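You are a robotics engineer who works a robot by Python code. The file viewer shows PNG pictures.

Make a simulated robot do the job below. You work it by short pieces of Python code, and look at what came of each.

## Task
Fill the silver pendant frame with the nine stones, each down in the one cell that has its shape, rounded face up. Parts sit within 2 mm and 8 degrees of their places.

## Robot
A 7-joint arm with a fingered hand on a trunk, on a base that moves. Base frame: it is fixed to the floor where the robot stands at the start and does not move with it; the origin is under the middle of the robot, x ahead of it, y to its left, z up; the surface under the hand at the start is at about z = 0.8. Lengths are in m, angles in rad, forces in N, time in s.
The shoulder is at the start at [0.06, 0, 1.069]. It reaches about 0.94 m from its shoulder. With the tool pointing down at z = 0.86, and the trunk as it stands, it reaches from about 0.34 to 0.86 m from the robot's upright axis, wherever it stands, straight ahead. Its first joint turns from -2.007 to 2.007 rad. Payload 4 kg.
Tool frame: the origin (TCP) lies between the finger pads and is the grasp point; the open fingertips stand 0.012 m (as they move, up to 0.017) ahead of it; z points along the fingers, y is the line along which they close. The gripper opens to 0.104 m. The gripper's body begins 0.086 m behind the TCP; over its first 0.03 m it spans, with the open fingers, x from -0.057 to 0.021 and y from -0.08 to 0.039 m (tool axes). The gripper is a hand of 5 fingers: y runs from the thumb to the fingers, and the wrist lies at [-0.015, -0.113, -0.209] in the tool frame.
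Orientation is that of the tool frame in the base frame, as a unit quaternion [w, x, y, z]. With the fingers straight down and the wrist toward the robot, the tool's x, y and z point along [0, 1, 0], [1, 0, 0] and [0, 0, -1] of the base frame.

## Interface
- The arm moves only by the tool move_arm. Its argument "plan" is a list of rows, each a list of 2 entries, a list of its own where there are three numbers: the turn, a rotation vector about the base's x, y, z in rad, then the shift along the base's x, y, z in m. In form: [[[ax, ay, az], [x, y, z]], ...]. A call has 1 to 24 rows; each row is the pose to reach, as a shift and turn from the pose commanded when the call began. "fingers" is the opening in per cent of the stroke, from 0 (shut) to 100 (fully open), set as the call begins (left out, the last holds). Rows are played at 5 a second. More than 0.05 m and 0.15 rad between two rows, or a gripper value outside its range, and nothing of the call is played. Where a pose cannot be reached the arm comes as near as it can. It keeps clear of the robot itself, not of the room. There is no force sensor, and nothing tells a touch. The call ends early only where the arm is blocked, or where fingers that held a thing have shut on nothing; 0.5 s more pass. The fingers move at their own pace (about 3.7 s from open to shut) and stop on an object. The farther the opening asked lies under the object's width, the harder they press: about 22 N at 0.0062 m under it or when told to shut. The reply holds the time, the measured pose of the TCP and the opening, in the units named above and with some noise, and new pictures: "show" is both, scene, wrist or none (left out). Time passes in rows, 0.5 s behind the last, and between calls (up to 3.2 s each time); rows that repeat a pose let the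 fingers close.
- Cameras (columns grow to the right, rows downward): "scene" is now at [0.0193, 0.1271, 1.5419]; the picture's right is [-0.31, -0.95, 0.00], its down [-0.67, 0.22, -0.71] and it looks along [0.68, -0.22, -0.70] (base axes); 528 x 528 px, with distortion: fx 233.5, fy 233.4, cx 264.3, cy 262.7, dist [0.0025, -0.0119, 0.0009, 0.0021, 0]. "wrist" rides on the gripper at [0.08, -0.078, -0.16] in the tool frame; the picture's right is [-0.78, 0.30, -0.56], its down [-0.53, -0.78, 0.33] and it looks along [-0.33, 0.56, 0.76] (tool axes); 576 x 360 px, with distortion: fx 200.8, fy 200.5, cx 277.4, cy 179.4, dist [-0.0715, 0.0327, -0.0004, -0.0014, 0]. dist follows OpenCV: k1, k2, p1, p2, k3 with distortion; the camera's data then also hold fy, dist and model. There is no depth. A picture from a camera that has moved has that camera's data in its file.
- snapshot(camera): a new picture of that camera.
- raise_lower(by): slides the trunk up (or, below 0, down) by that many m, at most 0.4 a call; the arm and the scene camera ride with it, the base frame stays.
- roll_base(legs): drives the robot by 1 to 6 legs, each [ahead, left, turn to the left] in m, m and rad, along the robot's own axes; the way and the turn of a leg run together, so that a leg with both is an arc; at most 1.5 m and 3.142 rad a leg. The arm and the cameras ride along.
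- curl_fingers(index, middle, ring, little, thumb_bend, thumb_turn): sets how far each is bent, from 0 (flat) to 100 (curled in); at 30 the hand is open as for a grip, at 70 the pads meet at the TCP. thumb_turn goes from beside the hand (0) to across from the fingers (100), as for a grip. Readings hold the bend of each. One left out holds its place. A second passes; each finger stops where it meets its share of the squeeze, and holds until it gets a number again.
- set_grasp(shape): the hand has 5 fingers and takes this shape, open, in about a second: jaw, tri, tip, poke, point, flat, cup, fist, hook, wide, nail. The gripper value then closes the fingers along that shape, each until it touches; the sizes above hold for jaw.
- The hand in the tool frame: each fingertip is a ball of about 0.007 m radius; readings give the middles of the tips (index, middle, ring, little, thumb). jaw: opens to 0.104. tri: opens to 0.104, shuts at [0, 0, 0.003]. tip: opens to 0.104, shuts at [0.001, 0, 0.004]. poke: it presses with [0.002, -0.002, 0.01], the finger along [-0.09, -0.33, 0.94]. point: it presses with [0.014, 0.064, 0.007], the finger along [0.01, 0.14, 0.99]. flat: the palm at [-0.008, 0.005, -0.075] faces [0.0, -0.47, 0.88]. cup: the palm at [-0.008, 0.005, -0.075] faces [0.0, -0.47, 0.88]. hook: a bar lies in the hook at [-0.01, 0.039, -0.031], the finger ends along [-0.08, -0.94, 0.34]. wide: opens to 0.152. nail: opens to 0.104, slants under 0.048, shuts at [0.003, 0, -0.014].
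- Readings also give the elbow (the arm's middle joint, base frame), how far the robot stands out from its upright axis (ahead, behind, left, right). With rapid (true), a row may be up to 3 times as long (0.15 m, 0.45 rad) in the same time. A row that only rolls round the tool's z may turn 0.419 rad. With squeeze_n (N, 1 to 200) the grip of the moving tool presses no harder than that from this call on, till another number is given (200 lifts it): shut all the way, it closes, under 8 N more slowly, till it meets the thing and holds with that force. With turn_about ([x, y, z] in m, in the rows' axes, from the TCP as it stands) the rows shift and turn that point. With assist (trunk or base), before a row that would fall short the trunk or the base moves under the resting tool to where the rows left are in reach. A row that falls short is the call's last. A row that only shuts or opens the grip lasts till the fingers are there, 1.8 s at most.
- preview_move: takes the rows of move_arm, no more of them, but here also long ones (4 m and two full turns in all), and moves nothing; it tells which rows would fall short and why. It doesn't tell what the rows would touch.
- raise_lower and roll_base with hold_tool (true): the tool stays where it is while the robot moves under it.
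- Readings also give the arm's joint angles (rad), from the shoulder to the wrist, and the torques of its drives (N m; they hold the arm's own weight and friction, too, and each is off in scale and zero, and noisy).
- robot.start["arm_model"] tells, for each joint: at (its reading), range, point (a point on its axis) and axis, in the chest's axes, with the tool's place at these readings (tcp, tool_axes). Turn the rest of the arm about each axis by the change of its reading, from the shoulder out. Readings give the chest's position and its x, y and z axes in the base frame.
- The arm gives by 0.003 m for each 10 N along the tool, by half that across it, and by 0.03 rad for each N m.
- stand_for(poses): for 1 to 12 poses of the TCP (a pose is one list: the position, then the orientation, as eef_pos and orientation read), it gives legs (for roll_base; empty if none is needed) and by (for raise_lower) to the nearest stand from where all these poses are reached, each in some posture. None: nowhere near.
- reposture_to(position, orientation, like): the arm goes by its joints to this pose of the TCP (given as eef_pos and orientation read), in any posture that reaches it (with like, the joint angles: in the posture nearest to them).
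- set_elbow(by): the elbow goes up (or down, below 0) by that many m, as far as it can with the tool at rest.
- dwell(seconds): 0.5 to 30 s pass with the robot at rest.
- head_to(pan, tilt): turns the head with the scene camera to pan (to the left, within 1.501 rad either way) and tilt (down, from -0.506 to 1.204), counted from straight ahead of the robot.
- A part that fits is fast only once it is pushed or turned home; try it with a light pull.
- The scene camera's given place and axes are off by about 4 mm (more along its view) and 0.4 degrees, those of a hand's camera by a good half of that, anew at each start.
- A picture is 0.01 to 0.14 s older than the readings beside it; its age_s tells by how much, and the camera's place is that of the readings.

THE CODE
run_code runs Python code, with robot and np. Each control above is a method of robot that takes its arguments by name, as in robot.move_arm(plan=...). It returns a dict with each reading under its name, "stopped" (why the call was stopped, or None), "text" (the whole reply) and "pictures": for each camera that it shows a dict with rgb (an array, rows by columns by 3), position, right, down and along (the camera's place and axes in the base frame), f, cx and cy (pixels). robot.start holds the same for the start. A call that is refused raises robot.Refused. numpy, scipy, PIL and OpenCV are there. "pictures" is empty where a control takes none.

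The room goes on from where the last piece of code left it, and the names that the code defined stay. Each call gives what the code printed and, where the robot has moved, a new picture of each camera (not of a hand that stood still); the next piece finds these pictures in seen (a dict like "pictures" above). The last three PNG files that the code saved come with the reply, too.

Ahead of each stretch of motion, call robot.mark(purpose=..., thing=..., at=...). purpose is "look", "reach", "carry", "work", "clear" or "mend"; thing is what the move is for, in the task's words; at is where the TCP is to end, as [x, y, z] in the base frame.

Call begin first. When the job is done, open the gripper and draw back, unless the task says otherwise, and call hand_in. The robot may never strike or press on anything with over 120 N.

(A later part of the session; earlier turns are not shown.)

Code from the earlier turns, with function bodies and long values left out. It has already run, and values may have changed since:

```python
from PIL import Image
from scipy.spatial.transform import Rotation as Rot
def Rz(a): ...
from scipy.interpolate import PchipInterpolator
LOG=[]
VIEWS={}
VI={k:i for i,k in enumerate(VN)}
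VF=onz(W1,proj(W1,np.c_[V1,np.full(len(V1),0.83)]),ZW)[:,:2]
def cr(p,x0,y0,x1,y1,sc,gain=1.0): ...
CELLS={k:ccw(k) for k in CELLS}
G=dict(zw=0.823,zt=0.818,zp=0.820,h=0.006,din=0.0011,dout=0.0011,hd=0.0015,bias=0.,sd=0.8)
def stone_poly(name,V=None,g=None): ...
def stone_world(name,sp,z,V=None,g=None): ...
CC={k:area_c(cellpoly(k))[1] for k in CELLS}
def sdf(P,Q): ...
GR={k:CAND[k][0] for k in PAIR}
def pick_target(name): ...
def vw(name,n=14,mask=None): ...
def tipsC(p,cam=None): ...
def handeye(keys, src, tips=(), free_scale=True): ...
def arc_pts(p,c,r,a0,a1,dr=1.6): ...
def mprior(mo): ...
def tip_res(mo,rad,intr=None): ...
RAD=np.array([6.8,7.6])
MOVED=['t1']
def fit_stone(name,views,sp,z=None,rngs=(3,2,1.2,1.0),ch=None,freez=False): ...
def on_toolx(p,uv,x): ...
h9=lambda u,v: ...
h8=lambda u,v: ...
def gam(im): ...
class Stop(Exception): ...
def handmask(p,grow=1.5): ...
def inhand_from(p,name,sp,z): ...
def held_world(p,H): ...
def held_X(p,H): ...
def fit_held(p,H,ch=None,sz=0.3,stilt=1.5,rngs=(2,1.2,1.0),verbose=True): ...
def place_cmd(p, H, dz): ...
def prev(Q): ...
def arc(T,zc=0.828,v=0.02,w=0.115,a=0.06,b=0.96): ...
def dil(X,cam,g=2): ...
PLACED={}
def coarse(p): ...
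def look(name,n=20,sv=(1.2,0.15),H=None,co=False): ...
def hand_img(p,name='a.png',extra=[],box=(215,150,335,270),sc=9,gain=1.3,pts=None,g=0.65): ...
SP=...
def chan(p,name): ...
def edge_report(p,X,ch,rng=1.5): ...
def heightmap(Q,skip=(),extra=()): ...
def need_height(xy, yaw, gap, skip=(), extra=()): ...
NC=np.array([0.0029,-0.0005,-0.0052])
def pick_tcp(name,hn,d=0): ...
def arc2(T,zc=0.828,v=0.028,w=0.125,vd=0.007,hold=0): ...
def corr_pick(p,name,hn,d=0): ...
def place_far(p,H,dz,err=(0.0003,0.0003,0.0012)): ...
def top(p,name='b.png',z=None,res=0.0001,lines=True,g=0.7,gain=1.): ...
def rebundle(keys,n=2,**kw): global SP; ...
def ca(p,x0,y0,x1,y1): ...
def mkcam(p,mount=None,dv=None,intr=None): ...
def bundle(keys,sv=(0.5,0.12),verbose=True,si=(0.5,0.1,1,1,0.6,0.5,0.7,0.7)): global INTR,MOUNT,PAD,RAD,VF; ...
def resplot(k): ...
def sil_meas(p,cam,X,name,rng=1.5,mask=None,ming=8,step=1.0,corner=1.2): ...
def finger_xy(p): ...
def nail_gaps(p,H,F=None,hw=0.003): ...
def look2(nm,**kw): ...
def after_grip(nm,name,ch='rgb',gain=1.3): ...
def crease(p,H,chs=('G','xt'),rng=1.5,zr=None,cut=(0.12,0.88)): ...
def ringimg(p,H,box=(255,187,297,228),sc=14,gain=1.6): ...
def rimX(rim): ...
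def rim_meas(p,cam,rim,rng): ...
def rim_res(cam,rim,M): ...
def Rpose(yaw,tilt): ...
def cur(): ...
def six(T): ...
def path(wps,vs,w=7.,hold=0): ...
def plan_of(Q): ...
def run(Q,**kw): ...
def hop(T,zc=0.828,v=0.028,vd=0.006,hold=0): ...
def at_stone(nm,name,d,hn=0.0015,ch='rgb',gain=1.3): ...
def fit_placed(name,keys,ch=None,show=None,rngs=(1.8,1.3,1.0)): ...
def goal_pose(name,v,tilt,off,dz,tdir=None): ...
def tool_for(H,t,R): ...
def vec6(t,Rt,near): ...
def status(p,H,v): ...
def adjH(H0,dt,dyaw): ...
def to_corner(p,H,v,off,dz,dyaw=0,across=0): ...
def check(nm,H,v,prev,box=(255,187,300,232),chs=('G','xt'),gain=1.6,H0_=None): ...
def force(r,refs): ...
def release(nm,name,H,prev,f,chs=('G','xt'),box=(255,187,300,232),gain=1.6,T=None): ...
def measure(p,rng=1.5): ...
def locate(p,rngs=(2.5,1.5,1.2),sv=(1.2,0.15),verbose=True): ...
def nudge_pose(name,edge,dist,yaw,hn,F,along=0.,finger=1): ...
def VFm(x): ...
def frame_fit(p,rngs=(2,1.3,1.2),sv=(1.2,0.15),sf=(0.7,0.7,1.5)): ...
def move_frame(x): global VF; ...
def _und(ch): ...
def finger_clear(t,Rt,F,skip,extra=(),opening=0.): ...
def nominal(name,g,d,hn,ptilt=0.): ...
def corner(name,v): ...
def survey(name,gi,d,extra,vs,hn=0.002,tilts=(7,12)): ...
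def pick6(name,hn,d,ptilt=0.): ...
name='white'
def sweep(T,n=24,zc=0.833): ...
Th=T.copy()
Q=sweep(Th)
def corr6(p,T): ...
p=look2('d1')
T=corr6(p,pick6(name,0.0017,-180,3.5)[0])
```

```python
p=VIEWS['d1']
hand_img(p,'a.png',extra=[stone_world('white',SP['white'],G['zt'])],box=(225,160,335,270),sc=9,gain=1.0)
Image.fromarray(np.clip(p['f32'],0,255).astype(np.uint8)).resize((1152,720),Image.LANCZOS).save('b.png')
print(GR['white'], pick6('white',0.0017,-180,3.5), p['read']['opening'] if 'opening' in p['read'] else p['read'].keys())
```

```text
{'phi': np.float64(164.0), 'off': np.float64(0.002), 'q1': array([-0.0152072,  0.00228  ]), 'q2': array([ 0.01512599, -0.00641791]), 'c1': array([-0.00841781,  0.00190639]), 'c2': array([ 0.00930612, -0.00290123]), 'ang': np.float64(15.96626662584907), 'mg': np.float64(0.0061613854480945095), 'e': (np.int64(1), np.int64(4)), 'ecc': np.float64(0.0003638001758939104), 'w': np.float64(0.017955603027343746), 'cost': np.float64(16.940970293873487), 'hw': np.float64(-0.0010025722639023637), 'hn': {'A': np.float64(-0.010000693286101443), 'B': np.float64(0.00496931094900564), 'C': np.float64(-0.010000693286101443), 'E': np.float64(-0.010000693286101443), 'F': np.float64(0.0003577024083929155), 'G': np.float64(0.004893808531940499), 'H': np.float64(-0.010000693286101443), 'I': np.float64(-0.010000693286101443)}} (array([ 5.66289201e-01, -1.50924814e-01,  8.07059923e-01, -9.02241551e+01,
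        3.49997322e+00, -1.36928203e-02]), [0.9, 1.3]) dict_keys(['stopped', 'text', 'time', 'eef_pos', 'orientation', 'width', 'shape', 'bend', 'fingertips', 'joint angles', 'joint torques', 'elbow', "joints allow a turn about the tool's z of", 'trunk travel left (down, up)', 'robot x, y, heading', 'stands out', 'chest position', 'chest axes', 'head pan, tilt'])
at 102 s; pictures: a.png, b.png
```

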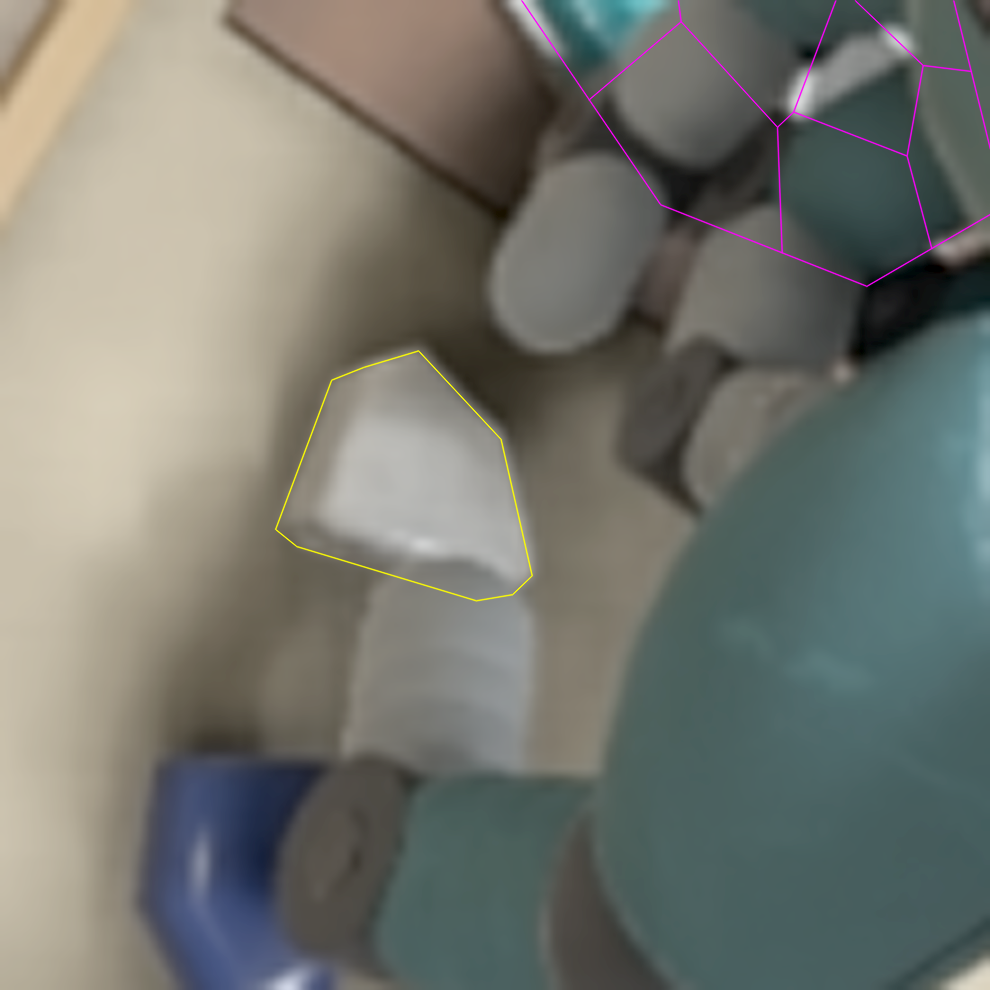

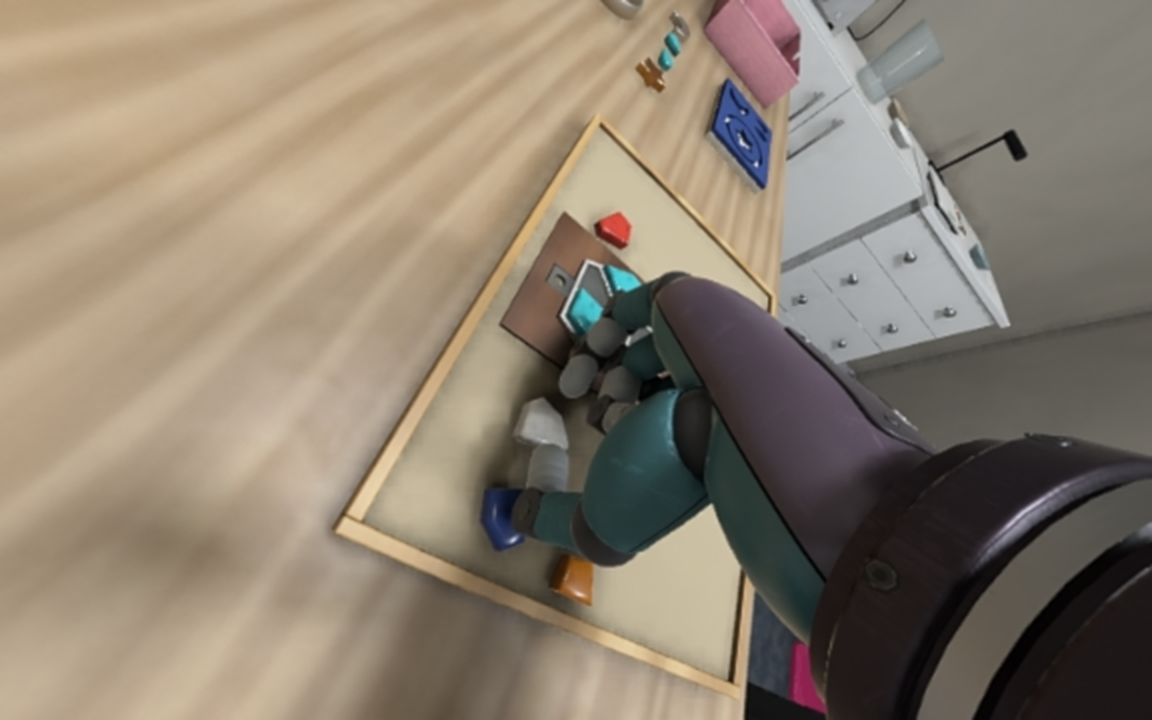

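```python
robot.mark(purpose='reach',thing='white stone',at=T[:3].tolist())
ref=[LOG[-1]]
r=run(path([T],0.003))
p=look2('d2')
sp,M=fit_stone('white',[p],SP['white'],ch='rgb',rngs=(1.5,1.2,1.0))
H0=inhand_from(p,'white',sp,G['zt']); print('in hand',H0['t'].round(4),'nail height',round((H0['t'][2]-NC[2])*1e3,1),'fingers',(finger_xy(p)*1e3).round(2).tolist(),'gaps',nail_gaps(p,H0).round(2))
print('nominal',nominal('white',GR['white'],-180,0.0017,3.5)[0]['t'].round(4), force(LOG[-1],ref))
hand_img(p,extra=[stone_world('white',sp,G['zt']),stone_world('blue',SP['blue'],G['zt'])],pts=M[0],box=(220,173,320,283),sc=9,gain=1.2)
```

```text
t 103.2 stopped None pos [0.5659, -0.1513, 0.8085] err mm [ 1.2 -1.   2.5] rot err deg [-0.06 -0.11 -0.01] w 0.0252
  bend [71.0, 93.0, 95.0, 96.0, 50.0, 100.0] tips [[0.0031, 0.0192, -0.0137], [-0.0084, -0.0039, -0.0478], [-0.0249, -0.0069, -0.0549], [-0.0365, -0.0076, -0.0621], [0.0018, -0.0198, -0.0147]] 
  q [-0.634, 1.377, -1.243, 1.576, 0.874, 0.84, 0.956] tau [0.51, -16.4, -6.53, -0.98, -0.23, -0.27, -0.03] chest [0.0022, 0.0005, 1.0683] base [-0.0001, -0.0015, 0.005]
settled err mm [ 0.87 -1.36  2.3 ] deg [-0.23 -0.23 -0.07]
dv [ 0.49  0.36 -0.53 -0.14  0.17  0.  ] n 22 359 ridge 0.053 cost 0.17 stone pts {'blue': 42, 'orange': 39, 'red2': 48}
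  frame-only shift [ 0.02 -0.31] ridge 0.038
vision tcp [ 0.566  -0.1516  0.8078] err [ 1.38 -1.31  1.76] rot [-0.37 -0.07 -0.07]
white fit [ 571.   -150.8   -73.14    0.  ] n [61] mad 0.1 mean 0.03
in hand [ 0.005  -0.001  -0.0031] nail height 2.4 fingers [[2.86, 19.15], [2.87, -19.12]] gaps [10.18  8.92]
nominal [ 0.0049 -0.0009 -0.0038] [0.4 0.4 3. ]
at 103 s; pictures: scene, wrist, a.png
```

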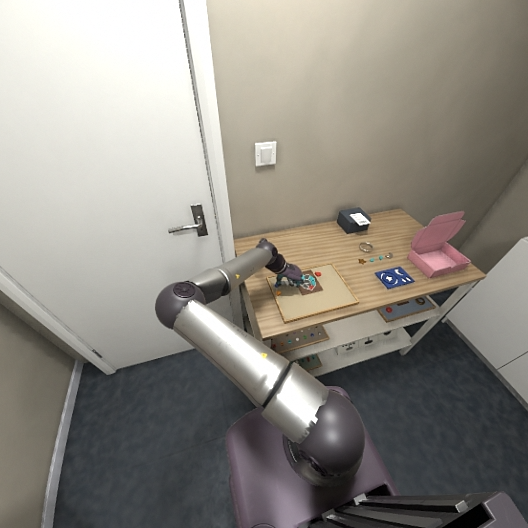

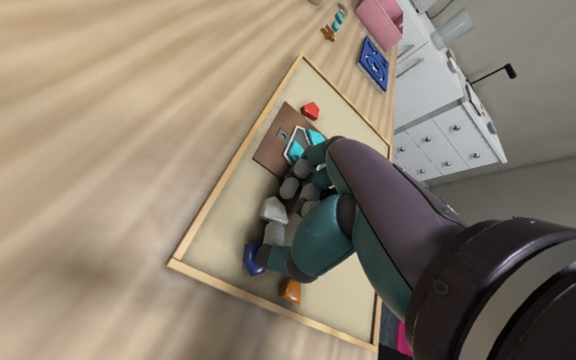

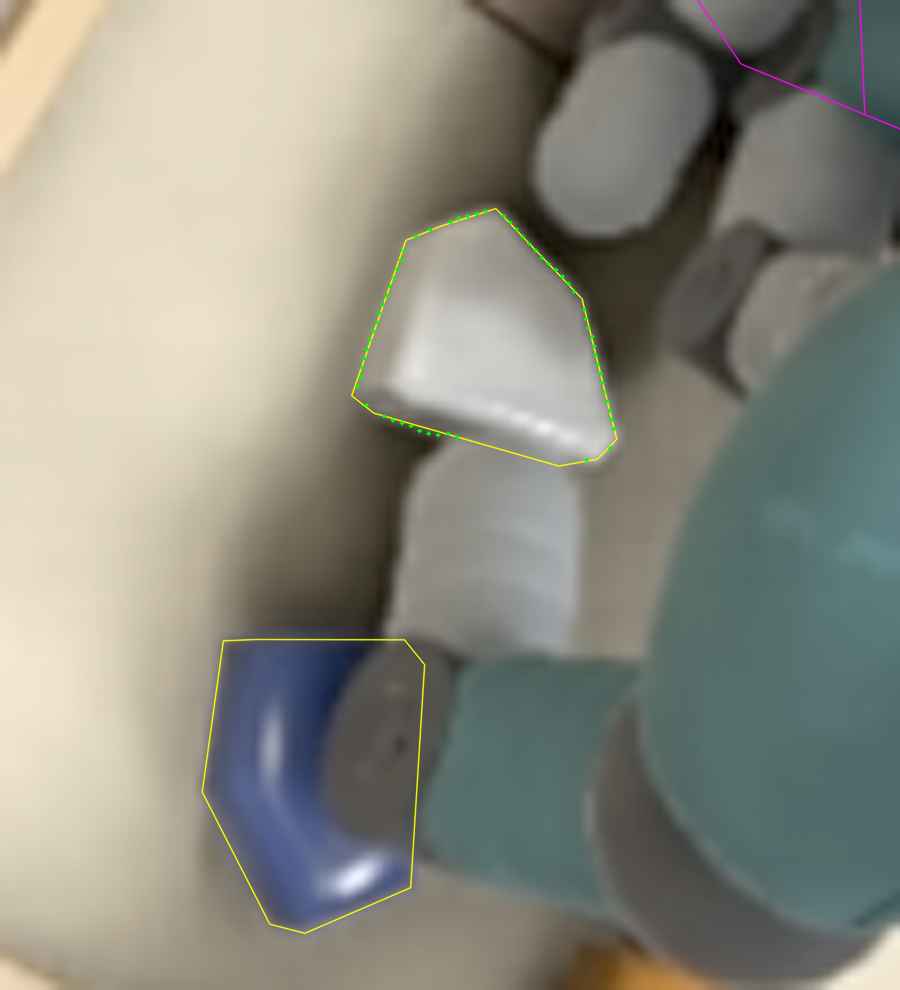

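```python
T=cur()+[0,0,-0.0004,0,0,0]
r=run(np.array([T,T]),fingers=0,squeeze_n=5)
SP['white']=sp
p,H0=after_grip('d3','white',ch='rgb',gain=1.1)
```

```text
t 104.9 stopped None pos [0.5654, -0.1513, 0.8082] err mm [ 0.7 -1.   2.6] rot err deg [-0.18 -0.11 -0.01] w 0.0132
  bend [73.0, 98.0, 100.0, 100.0, 50.0, 100.0] tips [[0.0036, 0.0128, -0.0135], [-0.0071, -0.0035, -0.0556], [-0.0243, -0.0069, -0.0617], [-0.0367, -0.0072, -0.0677], [0.0029, -0.0149, -0.0147]] 
  q [-0.637, 1.381, -1.241, 1.578, 0.876, 0.838, 0.958] tau [0.52, -15.88, -7.1, -1.35, -0.23, -0.43, 0.08] chest [0.0021, 0.0007, 1.0683] base [-0.0001, -0.0015, 0.005]
settled err mm [ 0.4  -0.88  1.85] deg [-0.36 -0.16  0.04]
dv [ 0.18  0.42 -0.56 -0.08  0.09 -0.06] n 24 372 ridge 0.049 cost 0.29 stone pts {'blue': 49, 'orange': 41, 'red2': 48}
  frame-only shift [ 0.01 -0.24] ridge 0.046
vision tcp [ 0.5652 -0.151   0.8069] err [ 0.59 -0.7   1.29] rot [-0.44 -0.07 -0.02]
white fit [ 571.49 -150.96  -72.36    0.  ] n [43] mad 0.13 mean 0.02
in hand [ 0.0063 -0.0003 -0.004 ] nail height 1.5 fingers [[3.26, 13.0], [3.1, -15.14]] gaps [3.56 5.9 ] [4.21 6.51] yaw vs plan -1.9
at 105 s; pictures: scene, wrist, a.png
```

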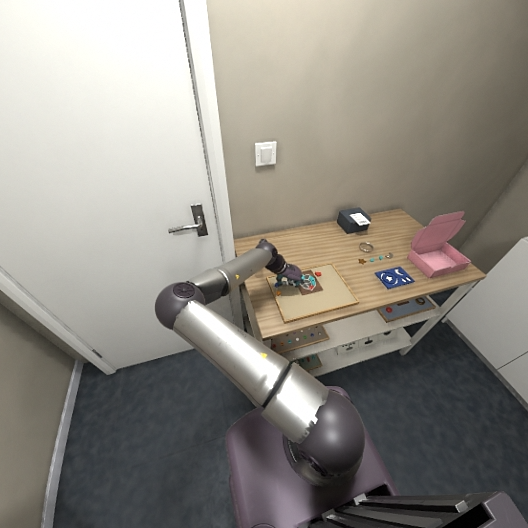

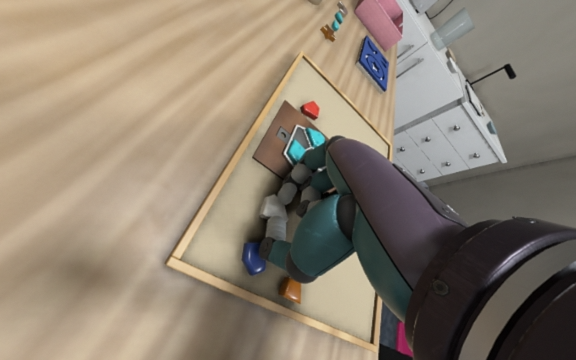

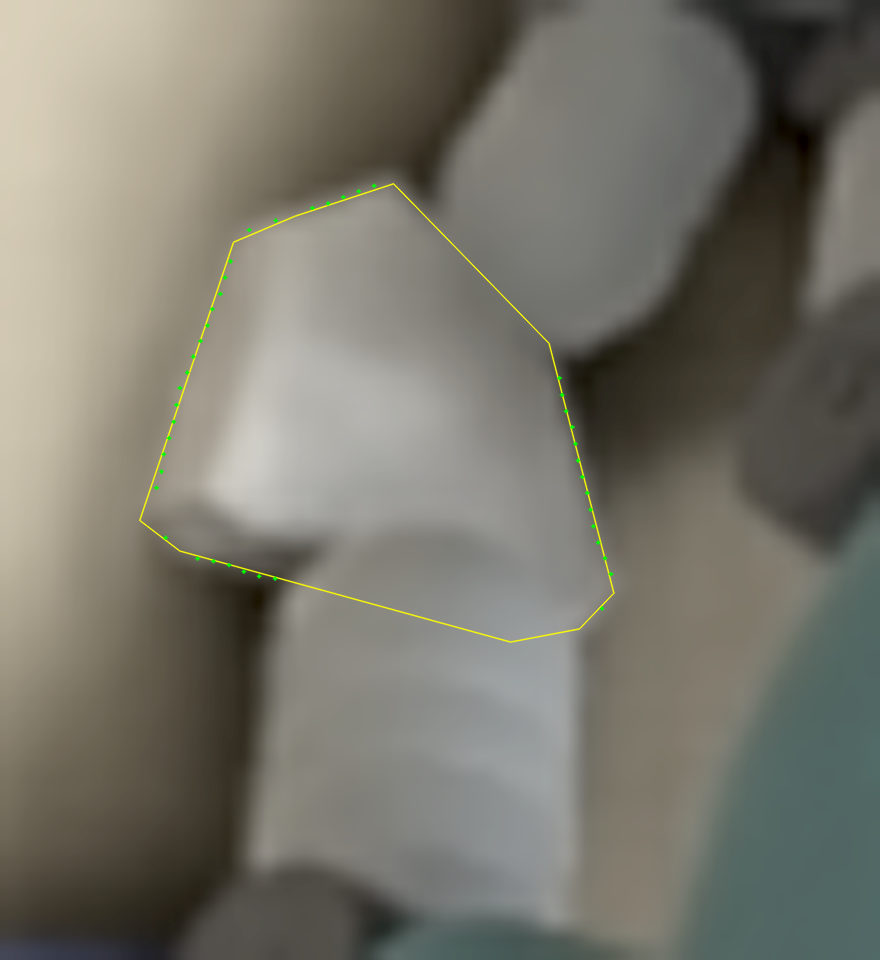

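```python
v='ut'; tilt=6
Tg=vec6(*tool_for(H0,*goal_pose(name,v,tilt,0.001,0.0028)),-16)
print(Tg)
robot.mark(purpose='carry',thing='white stone',at=Tg[:3].tolist())
r=run(path([cur()+[0,0,0.012,0,0,0]],0.005))
p=look2('d4',H=H0,co=True)
print((finger_xy(p)*1e3).round(2).tolist())
H1=fit_held(p,H0,ch='rgb')
edge_report(p,held_X(p,H0),'rgb'); edge_report(VIEWS['d3'],held_X(VIEWS['d3'],H0),'rgb')
Image.fromarray(np.hstack([ringimg(VIEWS[k],H0,box=(252,187,297,232),gain=1.2) for k in ('d3','d4')])).save('a.png')
```

```text
[  0.54866654  -0.23554801   0.81727352 -17.96775333  -3.84341661
  -0.63798701]
t 106.1 stopped None pos [0.565, -0.1507, 0.8187] err mm [ 0.3 -0.4  1.1] rot err deg [-0.18  0.01 -0.12] w 0.0128
  bend [73.0, 99.0, 100.0, 100.0, 50.0, 100.0] tips [[0.0031, 0.0122, -0.0129], [-0.0079, -0.0029, -0.0558], [-0.0248, -0.0062, -0.063], [-0.0377, -0.0056, -0.0689], [0.0029, -0.0149, -0.0147]] 
  q [-0.644, 1.37, -1.267, 1.581, 0.876, 0.86, 0.946] tau [0.07, -17.29, -8.55, -1.68, -0.48, -0.35, 0.04] chest [0.0024, 0.0005, 1.0682] base [-0.0001, -0.0015, 0.005]
settled err mm [ 0.61 -1.71  1.53] deg [-0.3  -0.13 -0.03]
[0.5 2.5 0.  0.  0.  0. ]
dv [ 0.44  1.25 -1.13 -0.07  0.06 -0.04] n 22 380 ridge 0.043 cost 0.23 stone pts {'blue': 58, 'orange': 45, 'red2': 45}
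  frame-only shift [ 0.04 -0.21] ridge 0.012
vision tcp [ 0.5657 -0.151   0.818 ] err [ 1.09 -0.67  0.4 ] rot [-0.37 -0.07 -0.07]
[[3.94, 12.3], [3.25, -14.92]]
in-hand change (tool axes) [ 0.86 -0.34 -0.01 -0.05  0.41  2.46] n 44 mad 0.07
rgb n-105: k=15 off=0.19 ang=-5.4 sd=0.76 | n161: k=16 off=0.96 ang=-2.5 sd=0.07 | n108: k=5 off=0.43 ang=-0.9 sd=0.03 | n44: k=7 off=-0.12 ang=-1.4 sd=0.47 | n15: k=14 off=-1.00 ang=-2.7 sd=0.11
rgb n-105: k=12 off=0.15 ang=-4.5 sd=0.63 | n161: k=16 off=-0.07 ang=-0.1 sd=0.17 | n108: k=5 off=0.19 ang=1.9 sd=0.02 | n44: k=10 off=-0.05 ang=1.4 sd=0.28 | n15: k=14 off=-0.03 ang=-0.3 sd=0.09
at 106 s; pictures: scene, wrist, a.png
```

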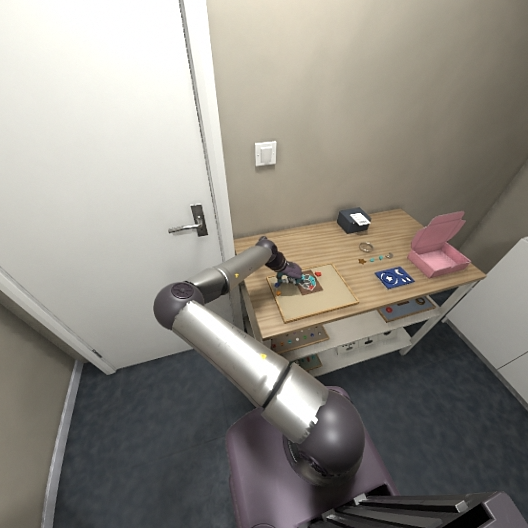

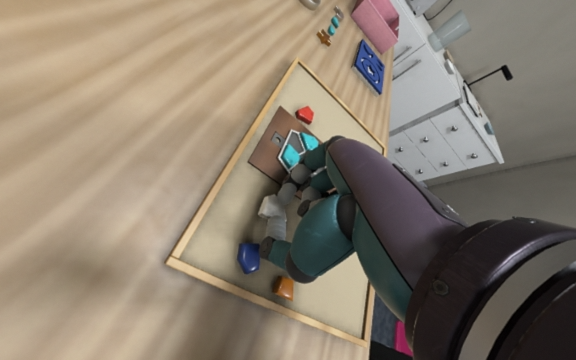

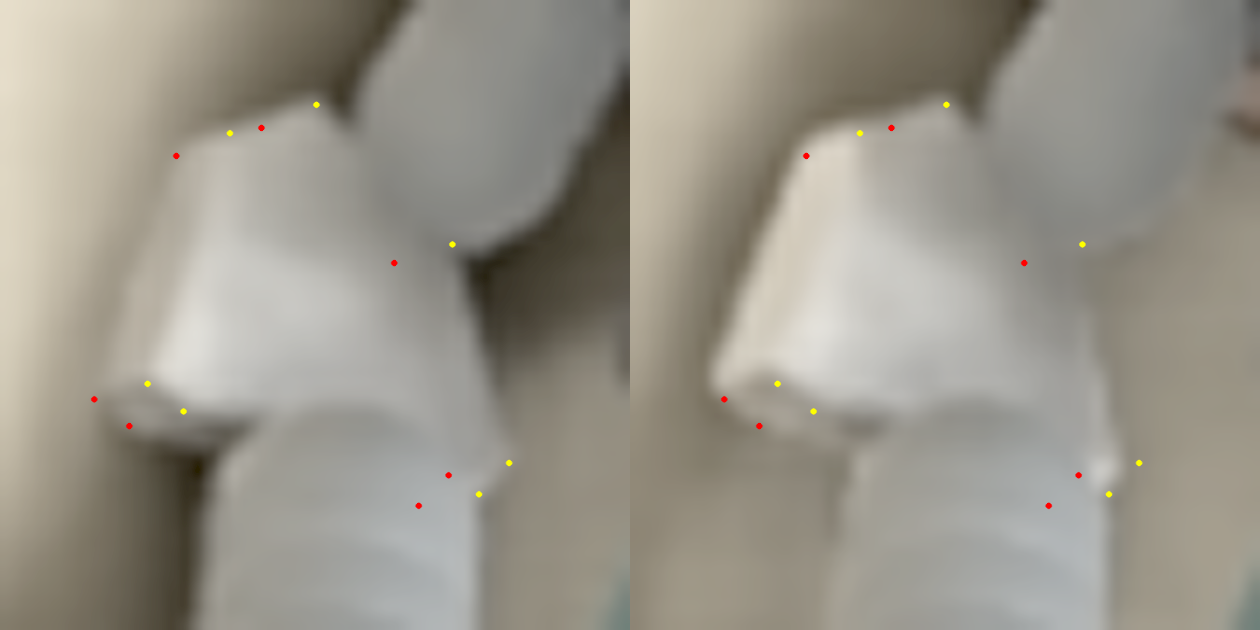

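```python
p=look2('d5',H=H1,co=True)
print((finger_xy(p)*1e3).round(2).tolist(), p['read']['time'])
H2=fit_held(p,H0,ch='rgb')
H3=fit_held(p,H0,ch='rgb',sz=1.0,stilt=6)
for H_ in (H0,H2,H3): print(nail_gaps(p,H_).round(2),nail_gaps(p,H_,hw=0.0005).round(2))
F=finger_xy(p)
for v_ in ('ut','u','t','ts','s','p','up'):
    c,dd=corner(name,v_); print(v_,round(np.degrees(np.arctan2(dd[1],dd[0]))),[(tl,)+tuple(finger_clear(*tool_for(H2,*goal_pose(name,v_,tl,0,-0.001)),F,[name],(),op) for op in (0,0.0025)) for tl in (3,6,9)])
print({k:(VF[VI[k]]*1e3).round(1).tolist() for k in CELLS['D']})
```

```text
settled err mm [ 0.61 -1.71  1.53] deg [-0.3  -0.13 -0.03]
[0.5 2.5 0.  0.  0.  0. ]
dv [ 0.44  1.25 -1.13 -0.07  0.06 -0.04] n 22 380 ridge 0.042 cost 0.23 stone pts {'blue': 58, 'orange': 45, 'red2': 45}
  frame-only shift [ 0.03 -0.21] ridge 0.012
vision tcp [ 0.5657 -0.151   0.818 ] err [ 1.09 -0.68  0.39] rot [-0.38 -0.07 -0.07]
[[3.94, 12.31], [3.24, -14.92]] 106.1
in-hand change (tool axes) [ 0.86 -0.34 -0.01 -0.09  0.38  2.48] n 44 mad 0.07
in-hand change (tool axes) [ 0.97 -0.44 -0.28 -0.59  1.23  2.07] n 44 mad 0.07
[2.69 5.65] [3.34 6.26]
[3.14 5.57] [3.91 6.05]
[3.31 5.49] [4.05 6.  ]
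ut 126 [(3, [1.4, 1.4], [1.1, 2.1]), (6, [2.6, 1.7], [2.3, 1.7]), (9, [3.9, 2.0], [3.5, 1.3])]
u 115 [(3, [1.4, 1.5], [1.1, 2.4]), (6, [2.7, 1.9], [2.2, 2.3]), (9, [4.0, 2.3], [3.4, 2.2])]
t 165 [(3, [1.1, 1.1], [1.0, 1.3]), (6, [2.0, 0.8], [2.1, 0.1]), (9, [2.9, -0.3], [3.1, -1.0])]
ts -169 [(3, [0.8, 0.9], [0.7, 1.3]), (6, [1.4, 0.7], [1.5, 0.1]), (9, [2.0, -0.5], [2.2, -1.2])]
s -159 [(3, [0.9, 1.1], [0.9, 1.7]), (6, [1.6, 1.1], [1.7, 0.7]), (9, [2.4, 0.5], [2.6, -0.2])]
p 52 [(3, [1.0, 1.9], [0.5, 4.2]), (6, [1.5, 2.8], [0.9, 6.0]), (9, [1.9, 3.7], [1.3, 7.2])]
up 92 [(3, [1.2, 1.5], [0.7, 3.0]), (6, [2.0, 1.9], [1.4, 3.4]), (9, [2.7, 2.3], [2.1, 3.8])]
{'u': [542.4, -214.7], 't': [540.8, -218.3], 's': [539.1, -240.4], 'r': [542.3, -243.5], 'q': [556.5, -237.8], 'o': [563.9, -226.1], 'p': [560.1, -219.1]}
at 106 s; pictures: none, as the robot has not moved
```

```python
H=H2
Tg=vec6(*tool_for(H,*goal_pose(name,v,tilt,0.001,0.0045)),-16)-[0.0005,0,0.0006,0,0,0]
print(Tg)
robot.mark(purpose='carry',thing='white stone',at=Tg[:3].tolist())
c=cur(); A=c+0.25*(Tg-c); A[2]=0.829; Mid=c+0.65*(Tg-c); Mid[2]=0.832; B=c+0.985*(Tg-c); B[2]=Tg[2]+0.008
Q=path([A,Mid,B,Tg],[0.015,0.02,0.015,0.004])
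F=finger_xy(p)
for q in Q:
    Rt=Rpose(q[3],q[4:]); P=stone_poly(name); Xb=(np.c_[P,np.zeros(len(P))]@H['R'].T+H['t'])@Rt.T+q[:3]
    print(q.round(4),finger_clear(q[:3],Rt,F,[name]),((Xb[:,2]-G['zt']-heightmap(Xb[:,:2],[name],())).min()*1e3).round(1))
```

```text
[  0.54849663  -0.23656985   0.81847889 -15.49846349  -4.18604704
  -0.44267493]
[ 5.63900e-01 -1.54300e-01  8.20300e-01 -8.67261e+01  3.14020e+00
 -3.38000e-02] [14.6, 15.5] 13.4
[ 5.62200e-01 -1.63200e-01  8.25600e-01 -7.90511e+01  2.35080e+00
 -7.78000e-02] [19.9, 20.6] 18.5
[  0.5606  -0.172    0.829  -71.4273   1.5666  -0.1216] [23.4, 23.9] 21.8
[  0.5592  -0.1792   0.8301 -65.1617   0.9221  -0.1576] [21.4, 24.8] 22.2
[  0.5579  -0.1865   0.8309 -58.8961   0.2777  -0.1935] [20.0, 25.6] 22.3
[  0.5565  -0.1937   0.8315 -52.6305  -0.3668  -0.2295] [16.3, 24.8] 22.9
[  0.5552  -0.2009   0.8319 -46.3649  -1.0112  -0.2655] [15.4, 25.0] 13.5
[  0.5538  -0.2083   0.832  -40.0213  -1.6637  -0.3019] [15.7, 15.2] 13.6
[  0.5521  -0.2171   0.8313 -32.3833  -2.4493  -0.3457] [16.0, 14.0] 12.6
[  0.5505  -0.2261   0.8299 -24.5748  -3.2525  -0.3906] [15.7, 18.1] 10.0
[  0.5492  -0.233    0.828  -18.6296  -3.864   -0.4247] [17.5, 16.4] 8.7
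[  0.5487  -0.2355   0.8258 -16.4102  -4.0923  -0.4374] [14.9, 14.0] 11.2
[  0.5486  -0.2363   0.8213 -15.7542  -4.1597  -0.4412] [10.3, 9.5] 8.5
[  0.5485  -0.2366   0.8185 -15.4985  -4.186   -0.4427] [7.5, 6.6] 5.7
at 106 s; pictures: none, as the robot has not moved
```

```python
r=run(Q)
box=(250,187,297,234)
p=check('d6',H,v,['d4'],box=box,chs=('rgb','G','g'),gain=1.2)
edge_report(p,held_X(p,H),'rgb')
```

```text
t 109.9 stopped None pos [0.5493, -0.2356, 0.8195] err mm [0.8 1.  1. ] rot err deg [-0.01  0.28 -0.04] w 0.0107
  bend [74.0, 99.0, 100.0, 100.0, 50.0, 100.0] tips [[0.0031, 0.0117, -0.0129], [-0.0079, -0.0029, -0.0558], [-0.0245, -0.0047, -0.0641], [-0.0377, -0.0056, -0.0689], [0.0027, -0.0144, -0.0152]] 
  q [0.686, 0.771, 0.232, 1.826, 0.284, -0.108, -0.618] tau [-0.01, -16.97, 0.91, -4.89, 0.12, -0.81, 0.08] chest [0.0005, 0.0003, 1.0686] base [-0.0001, -0.0015, 0.005]
settled err mm [-0.53  1.49  1.52] deg [-0.02  0.24 -0.07]
[ 0.  -1.5  0.   0.   0.   0. ]
dv [ 0.06 -1.4  -0.63  0.2   0.15  0.07] n 81 495 ridge 0.127 cost 0.59 stone pts {'blue': 112, 'orange': 148, 'red2': 0}
  frame-only shift [ 0.2  -0.06] ridge 0.128
vision tcp [ 0.5482 -0.2365  0.8194] err [-0.27  0.02  0.89] rot [0.18 0.39 0.  ]
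corner off: xyz [-0.16 -0.79  4.89] along -0.55 across 0.6 turn 0.01 base z {'u': 4.8, 't': 5.0, 's': 6.6, 'r': 6.9, 'q': 7.2, 'o': 6.7, 'p': 6.0}
[[3.96, 11.13], [3.35, -13.68]]
Traceback (most recent call last):
  File "code98", line 3, in <module>
    p=check('d6',H,v,['d4'],box=box,chs=('rgb','G','g'),gain=1.2)
  File "code71", line 10, in check
    p=look2(nm,H=H,co=True); status(p,H,v); print((finger_xy(p)*1e3).round(2).tolist()); crease(p,H if H0_ is None else H0_,chs)
                                                                                         ~~~~~~^^^^^^^^^^^^^^^^^^^^^^^^^^^^^^^^^
  File "code62", line 11, in crease
    g=ndi.gaussian_filter1d(np.mean([samp(chan(p,ch),U[:,None]+o[None,:,None]*n+k*d) for k in(-.6,0,.6)],0),3,axis=1,order=1)*10
                                          ~~~~^^^^^^
  File "code33", line 10, in chan
    f={'red':Gc,'t':R,'blue':R,'orange':B,'black':R,'white':R-B,'pad':Gc,'R':-R,'G':-Gc,'B':-B,'r':R,'g':Gc,'b':B,
      ~~~~~~~~~~~~~~~~~~~~~~~~~~~~~~~~~~~~~~~~~~~~~~~~~~~~~~~~~~~~~~~~~~~~~~~~~~~~~~~~~~~~~~~~~~~~~~~~~~~~~~~~~~~~
KeyError: 'rgb'
at 110 s; pictures: scene, wrist
```

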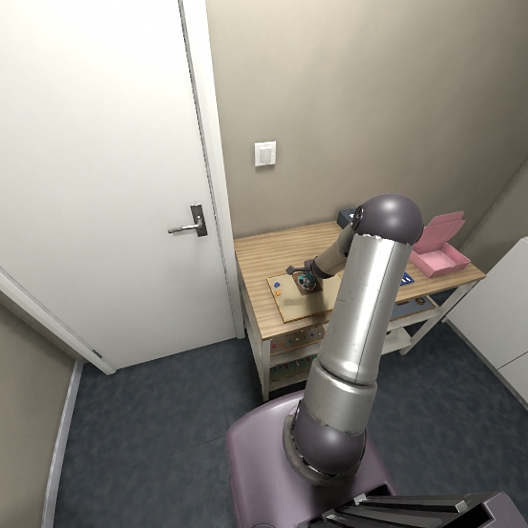

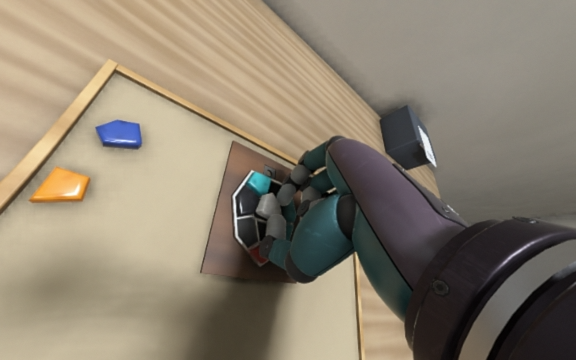

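```python
p=VIEWS['d6']
Image.fromarray(np.hstack([ringimg(VIEWS[k],H,box=box,gain=1.2) for k in ('d4','d6')])).save('a.png')
hand_img(p,'b.png',extra=[held_X(p,H)],box=(225,165,315,265),sc=10,gain=1.3)
```

```text
at 110 s; pictures: a.png, b.png
```

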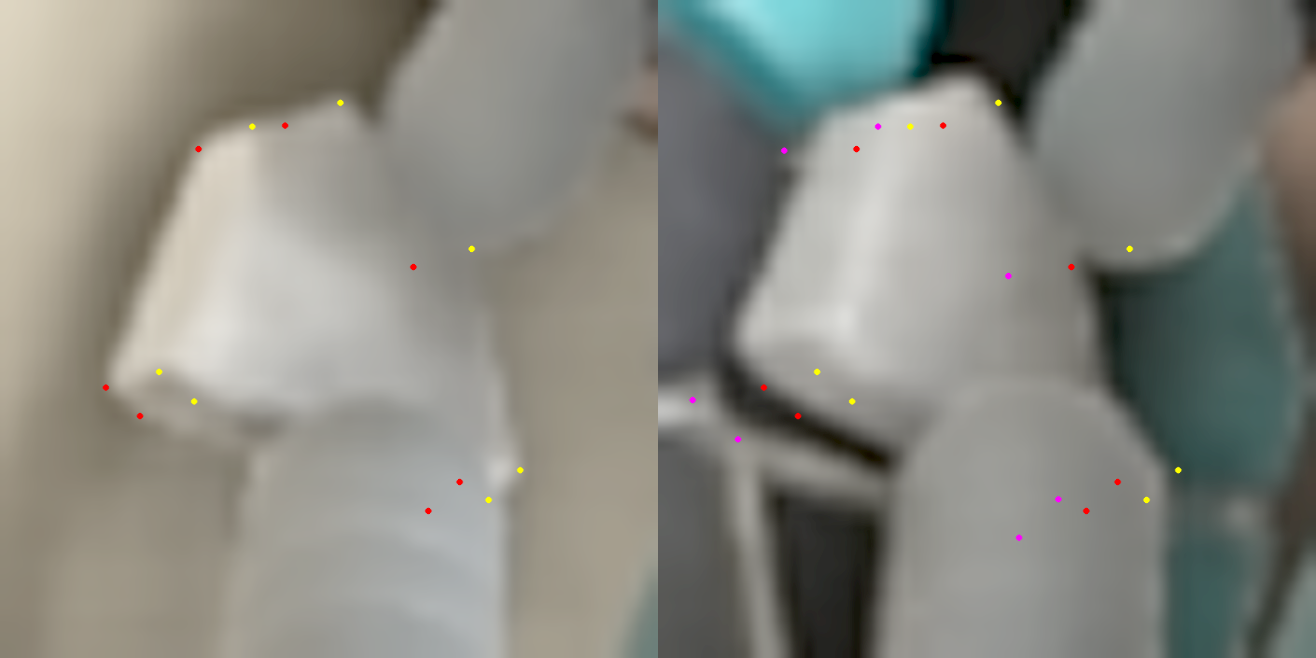

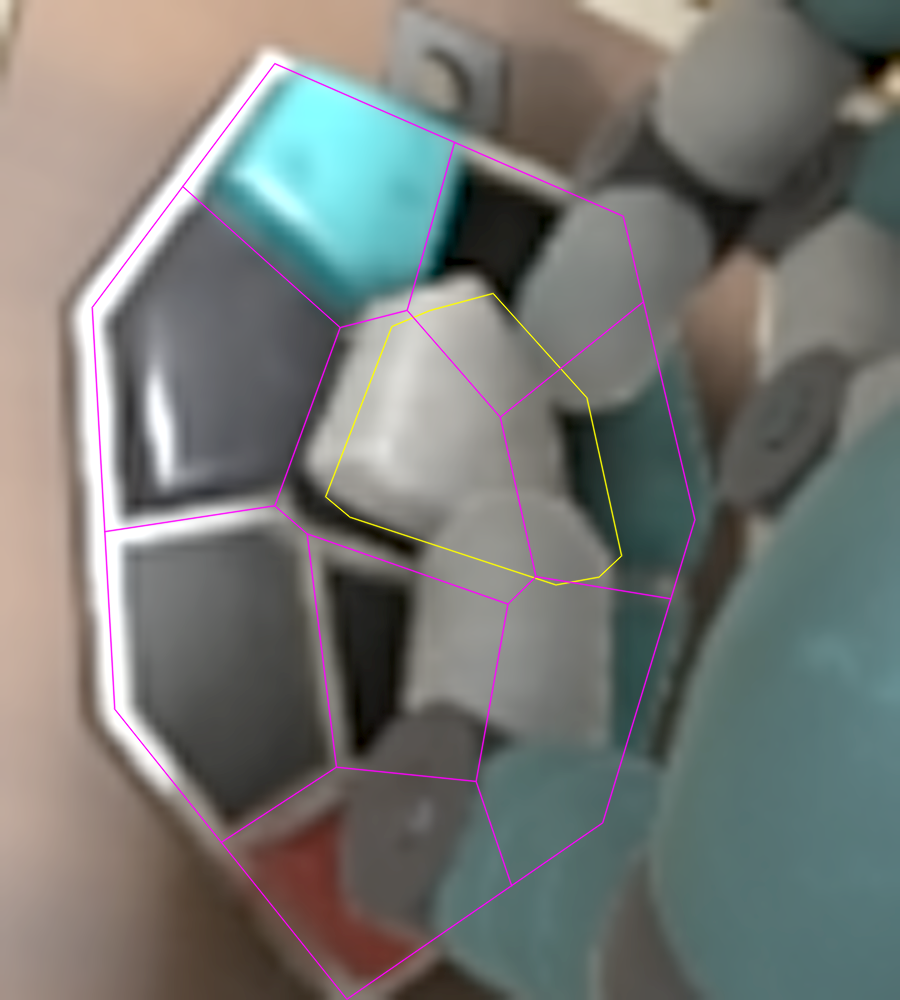

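```python
p=VIEWS['d6']; ims=[]; Hs_=[]
for dt,sz,st in (((3,0,0),0.3,1.5),((3,0,0),1.5,8),((2,1,2),1.5,8)):
    Hx=fit_held(p,adjH(H,dt,3),ch='rgb',sz=sz,stilt=st,rngs=(2.5,1.5,1.0)); Hs_.append(Hx)
    print(((Hx['t']-H['t'])*1e3).round(2),np.degrees(Rot.from_matrix(Hx['R']@H['R'].T).as_rotvec()).round(1),nail_gaps(p,Hx).round(2),nail_gaps(p,Hx,hw=0.0005).round(2)); status(p,Hx,v); edge_report(p,held_X(p,Hx),'rgb')
    ims.append(hand_img(p,'a.png',extra=[held_X(p,Hx)],pts=Hx['M'],box=box,sc=13,gain=1.3))
Image.fromarray(np.hstack(ims)).save('a.png')
Image.fromarray(np.hstack([ringimg(p,h,box=box,gain=1.2,sc=13) for h in Hs_])).save('b.png')
```

```text
in-hand change (tool axes) [ 0.03 -0.32 -0.04  3.67 11.21 -0.99] n 46 mad 0.11
[ 3.8  -0.58 -0.12] [ 4.  11.1  2. ] [3.38 4.42] [4.26 4.82]
corner off: xyz [0.69 3.3  7.16] along 2.26 across -2.5 turn -2.33 base z {'u': 7.3, 't': 7.0, 's': 4.3, 'r': 4.1, 'q': 5.2, 'o': 6.8, 'p': 7.5}
rgb n-116: k=12 off=0.13 ang=-2.4 sd=0.07 | n158: k=16 off=-0.04 ang=0.5 sd=0.08 | n34: k=12 off=-0.40 ang=-4.7 sd=0.26 | n8: k=12 off=0.00 ang=6.3 sd=0.25
in-hand change (tool axes) [ 0.45 -0.85 -1.08  5.5  12.2  -0.53] n 46 mad 0.07
[ 4.3  -1.24 -1.17] [ 5.8 12.1  2.5] [4.13 3.9 ] [5.05 4.27]
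corner off: xyz [0.31 4.04 8.63] along 3.08 across -2.62 turn -2.86 base z {'u': 8.8, 't': 8.4, 's': 5.3, 'r': 5.0, 'q': 5.9, 'o': 7.6, 'p': 8.4}
rgb n-117: k=12 off=0.08 ang=-1.2 sd=0.08 | n158: k=16 off=-0.00 ang=0.0 sd=0.07 | n33: k=12 off=-0.36 ang=-3.9 sd=0.26 | n8: k=12 off=0.10 ang=6.4 sd=0.27
in-hand change (tool axes) [ 1.27 -1.63 -2.65  5.2  11.94 -0.6 ] n 46 mad 0.08
[ 4.1  -1.   -0.73] [ 5.5 11.8  2.4] [3.81 4.11] [4.75 4.48]
corner off: xyz [0.47 3.76 8.12] along 2.76 across -2.59 turn -2.78 base z {'u': 8.3, 't': 7.9, 's': 4.9, 'r': 4.6, 'q': 5.5, 'o': 7.2, 'p': 8.0}
rgb n-117: k=12 off=0.11 ang=-1.4 sd=0.08 | n158: k=16 off=-0.00 ang=0.1 sd=0.07 | n33: k=12 off=-0.34 ang=-4.1 sd=0.26 | n8: k=12 off=0.10 ang=6.3 sd=0.27
at 110 s; pictures: a.png, b.png
```

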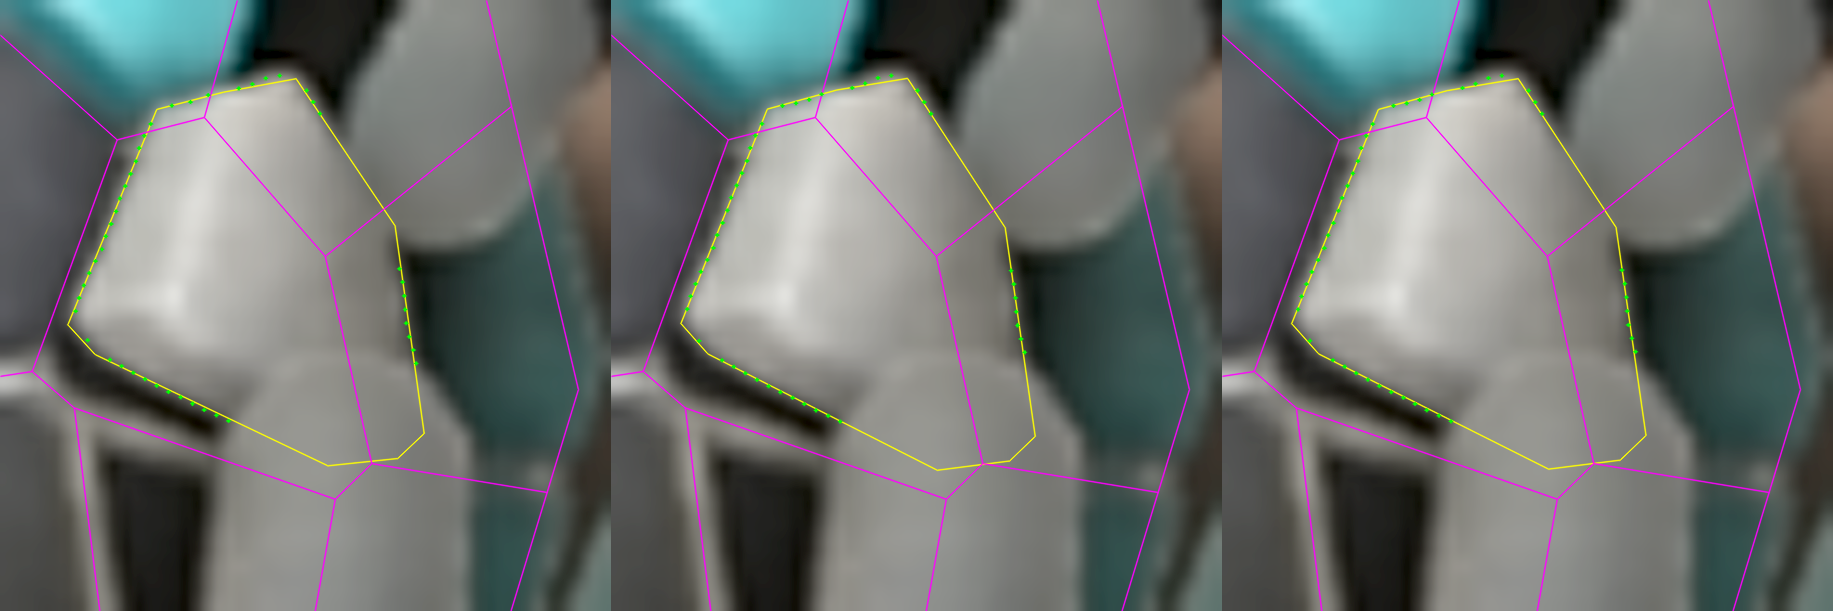

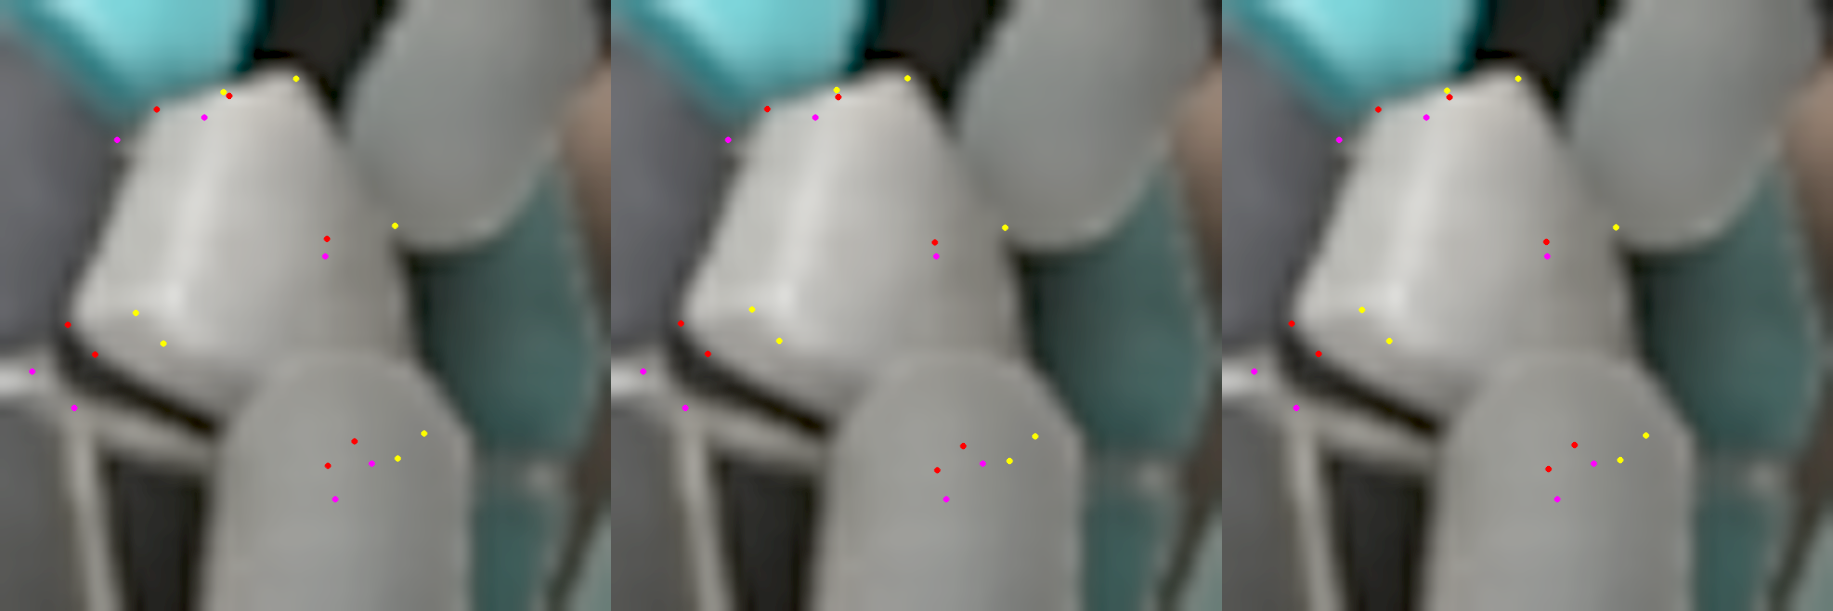

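```python
F=finger_xy(p); P=stone_poly('white'); print(RAD,NC,(F*1e3).round(1))
for h in (H0,H2,Hs_[0],Hs_[1]):
    for z in (0.0015,G['h']):
        X=(np.c_[P,np.full(len(P),z)]@h['R'].T+h['t'])*1e3; print({k:x.round(1).tolist() for k,x in zip(CELLS['D'],X) if k in 'oqts'})
    print()
print(P*1e3)
print([ (k,np.array(VIEWS[k]['read']['fingertips'])[[0,4]].tolist()) for k in ('d2','d3','d4','d6')])
im=[]
for k in ('d3','d4','d6'):
    a=cr(VIEWS[k],*box,13,1.0).astype(float); g=a.mean(2); lo,hi=np.percentile(g[150:400,120:380],[3,99.5]); im.append(np.clip((a-lo)/(hi-lo)*255,0,255).astype(np.uint8))
Image.fromarray(np.hstack(im)).save('a.png')
```

```text
[6.79993972 7.86322198] [ 0.0029 -0.0005 -0.0055] [[  4.   11.1]
 [  3.3 -13.7]]
{'t': [13.3, -10.9, -4.9], 's': [-7.6, -5.9, -5.2], 'q': [0.1, 8.0, -5.9], 'o': [12.6, 11.2, -6.1]}
{'t': [13.3, -11.2, -10.2], 's': [-7.6, -6.2, -10.4], 'q': [0.1, 7.7, -11.2], 'o': [12.6, 10.9, -11.3]}

{'t': [14.6, -10.9, -4.9], 's': [-6.5, -6.8, -5.1], 'q': [0.6, 7.3, -5.9], 'o': [13.0, 11.1, -6.1]}
{'t': [14.6, -11.2, -10.2], 's': [-6.5, -7.1, -10.4], 'q': [0.6, 7.1, -11.2], 'o': [13.0, 10.8, -11.4]}

{'t': [18.4, -11.1, -7.2], 's': [-2.5, -7.9, -3.0], 'q': [4.0, 6.6, -4.2], 'o': [15.9, 10.8, -6.5]}
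{'t': [17.4, -11.1, -12.4], 's': [-3.5, -7.8, -8.2], 'q': [2.9, 6.7, -9.3], 'o': [14.9, 10.9, -11.7]}

{'t': [18.9, -11.6, -8.7], 's': [-1.9, -8.6, -4.1], 'q': [4.4, 5.9, -4.8], 'o': [16.3, 10.3, -7.2]}
{'t': [17.8, -11.4, -13.9], 's': [-3.0, -8.4, -9.2], 'q': [3.3, 6.1, -10.0], 'o': [15.2, 10.5, -12.4]}

[[ -6.69883621  12.50418107]
 [ -7.90769472   9.94397528]
 [ -9.5184713  -11.50249734]
 [ -7.19849956 -13.68050692]
 [  6.03316132  -8.39834532]
 [ 12.91250835   2.49627842]
 [  9.67007156   8.50478681]]
[('d2', [[0.0031, 0.0192, -0.0137], [0.0018, -0.0198, -0.0147]]), ('d3', [[0.0036, 0.0128, -0.0135], [0.0029, -0.0149, -0.0147]]), ('d4', [[0.0031, 0.0122, -0.0129], [0.0029, -0.0149, -0.0147]]), ('d6', [[0.0031, 0.0117, -0.0129], [0.0027, -0.0144, -0.0152]])]
at 110 s; pictures: a.png
```

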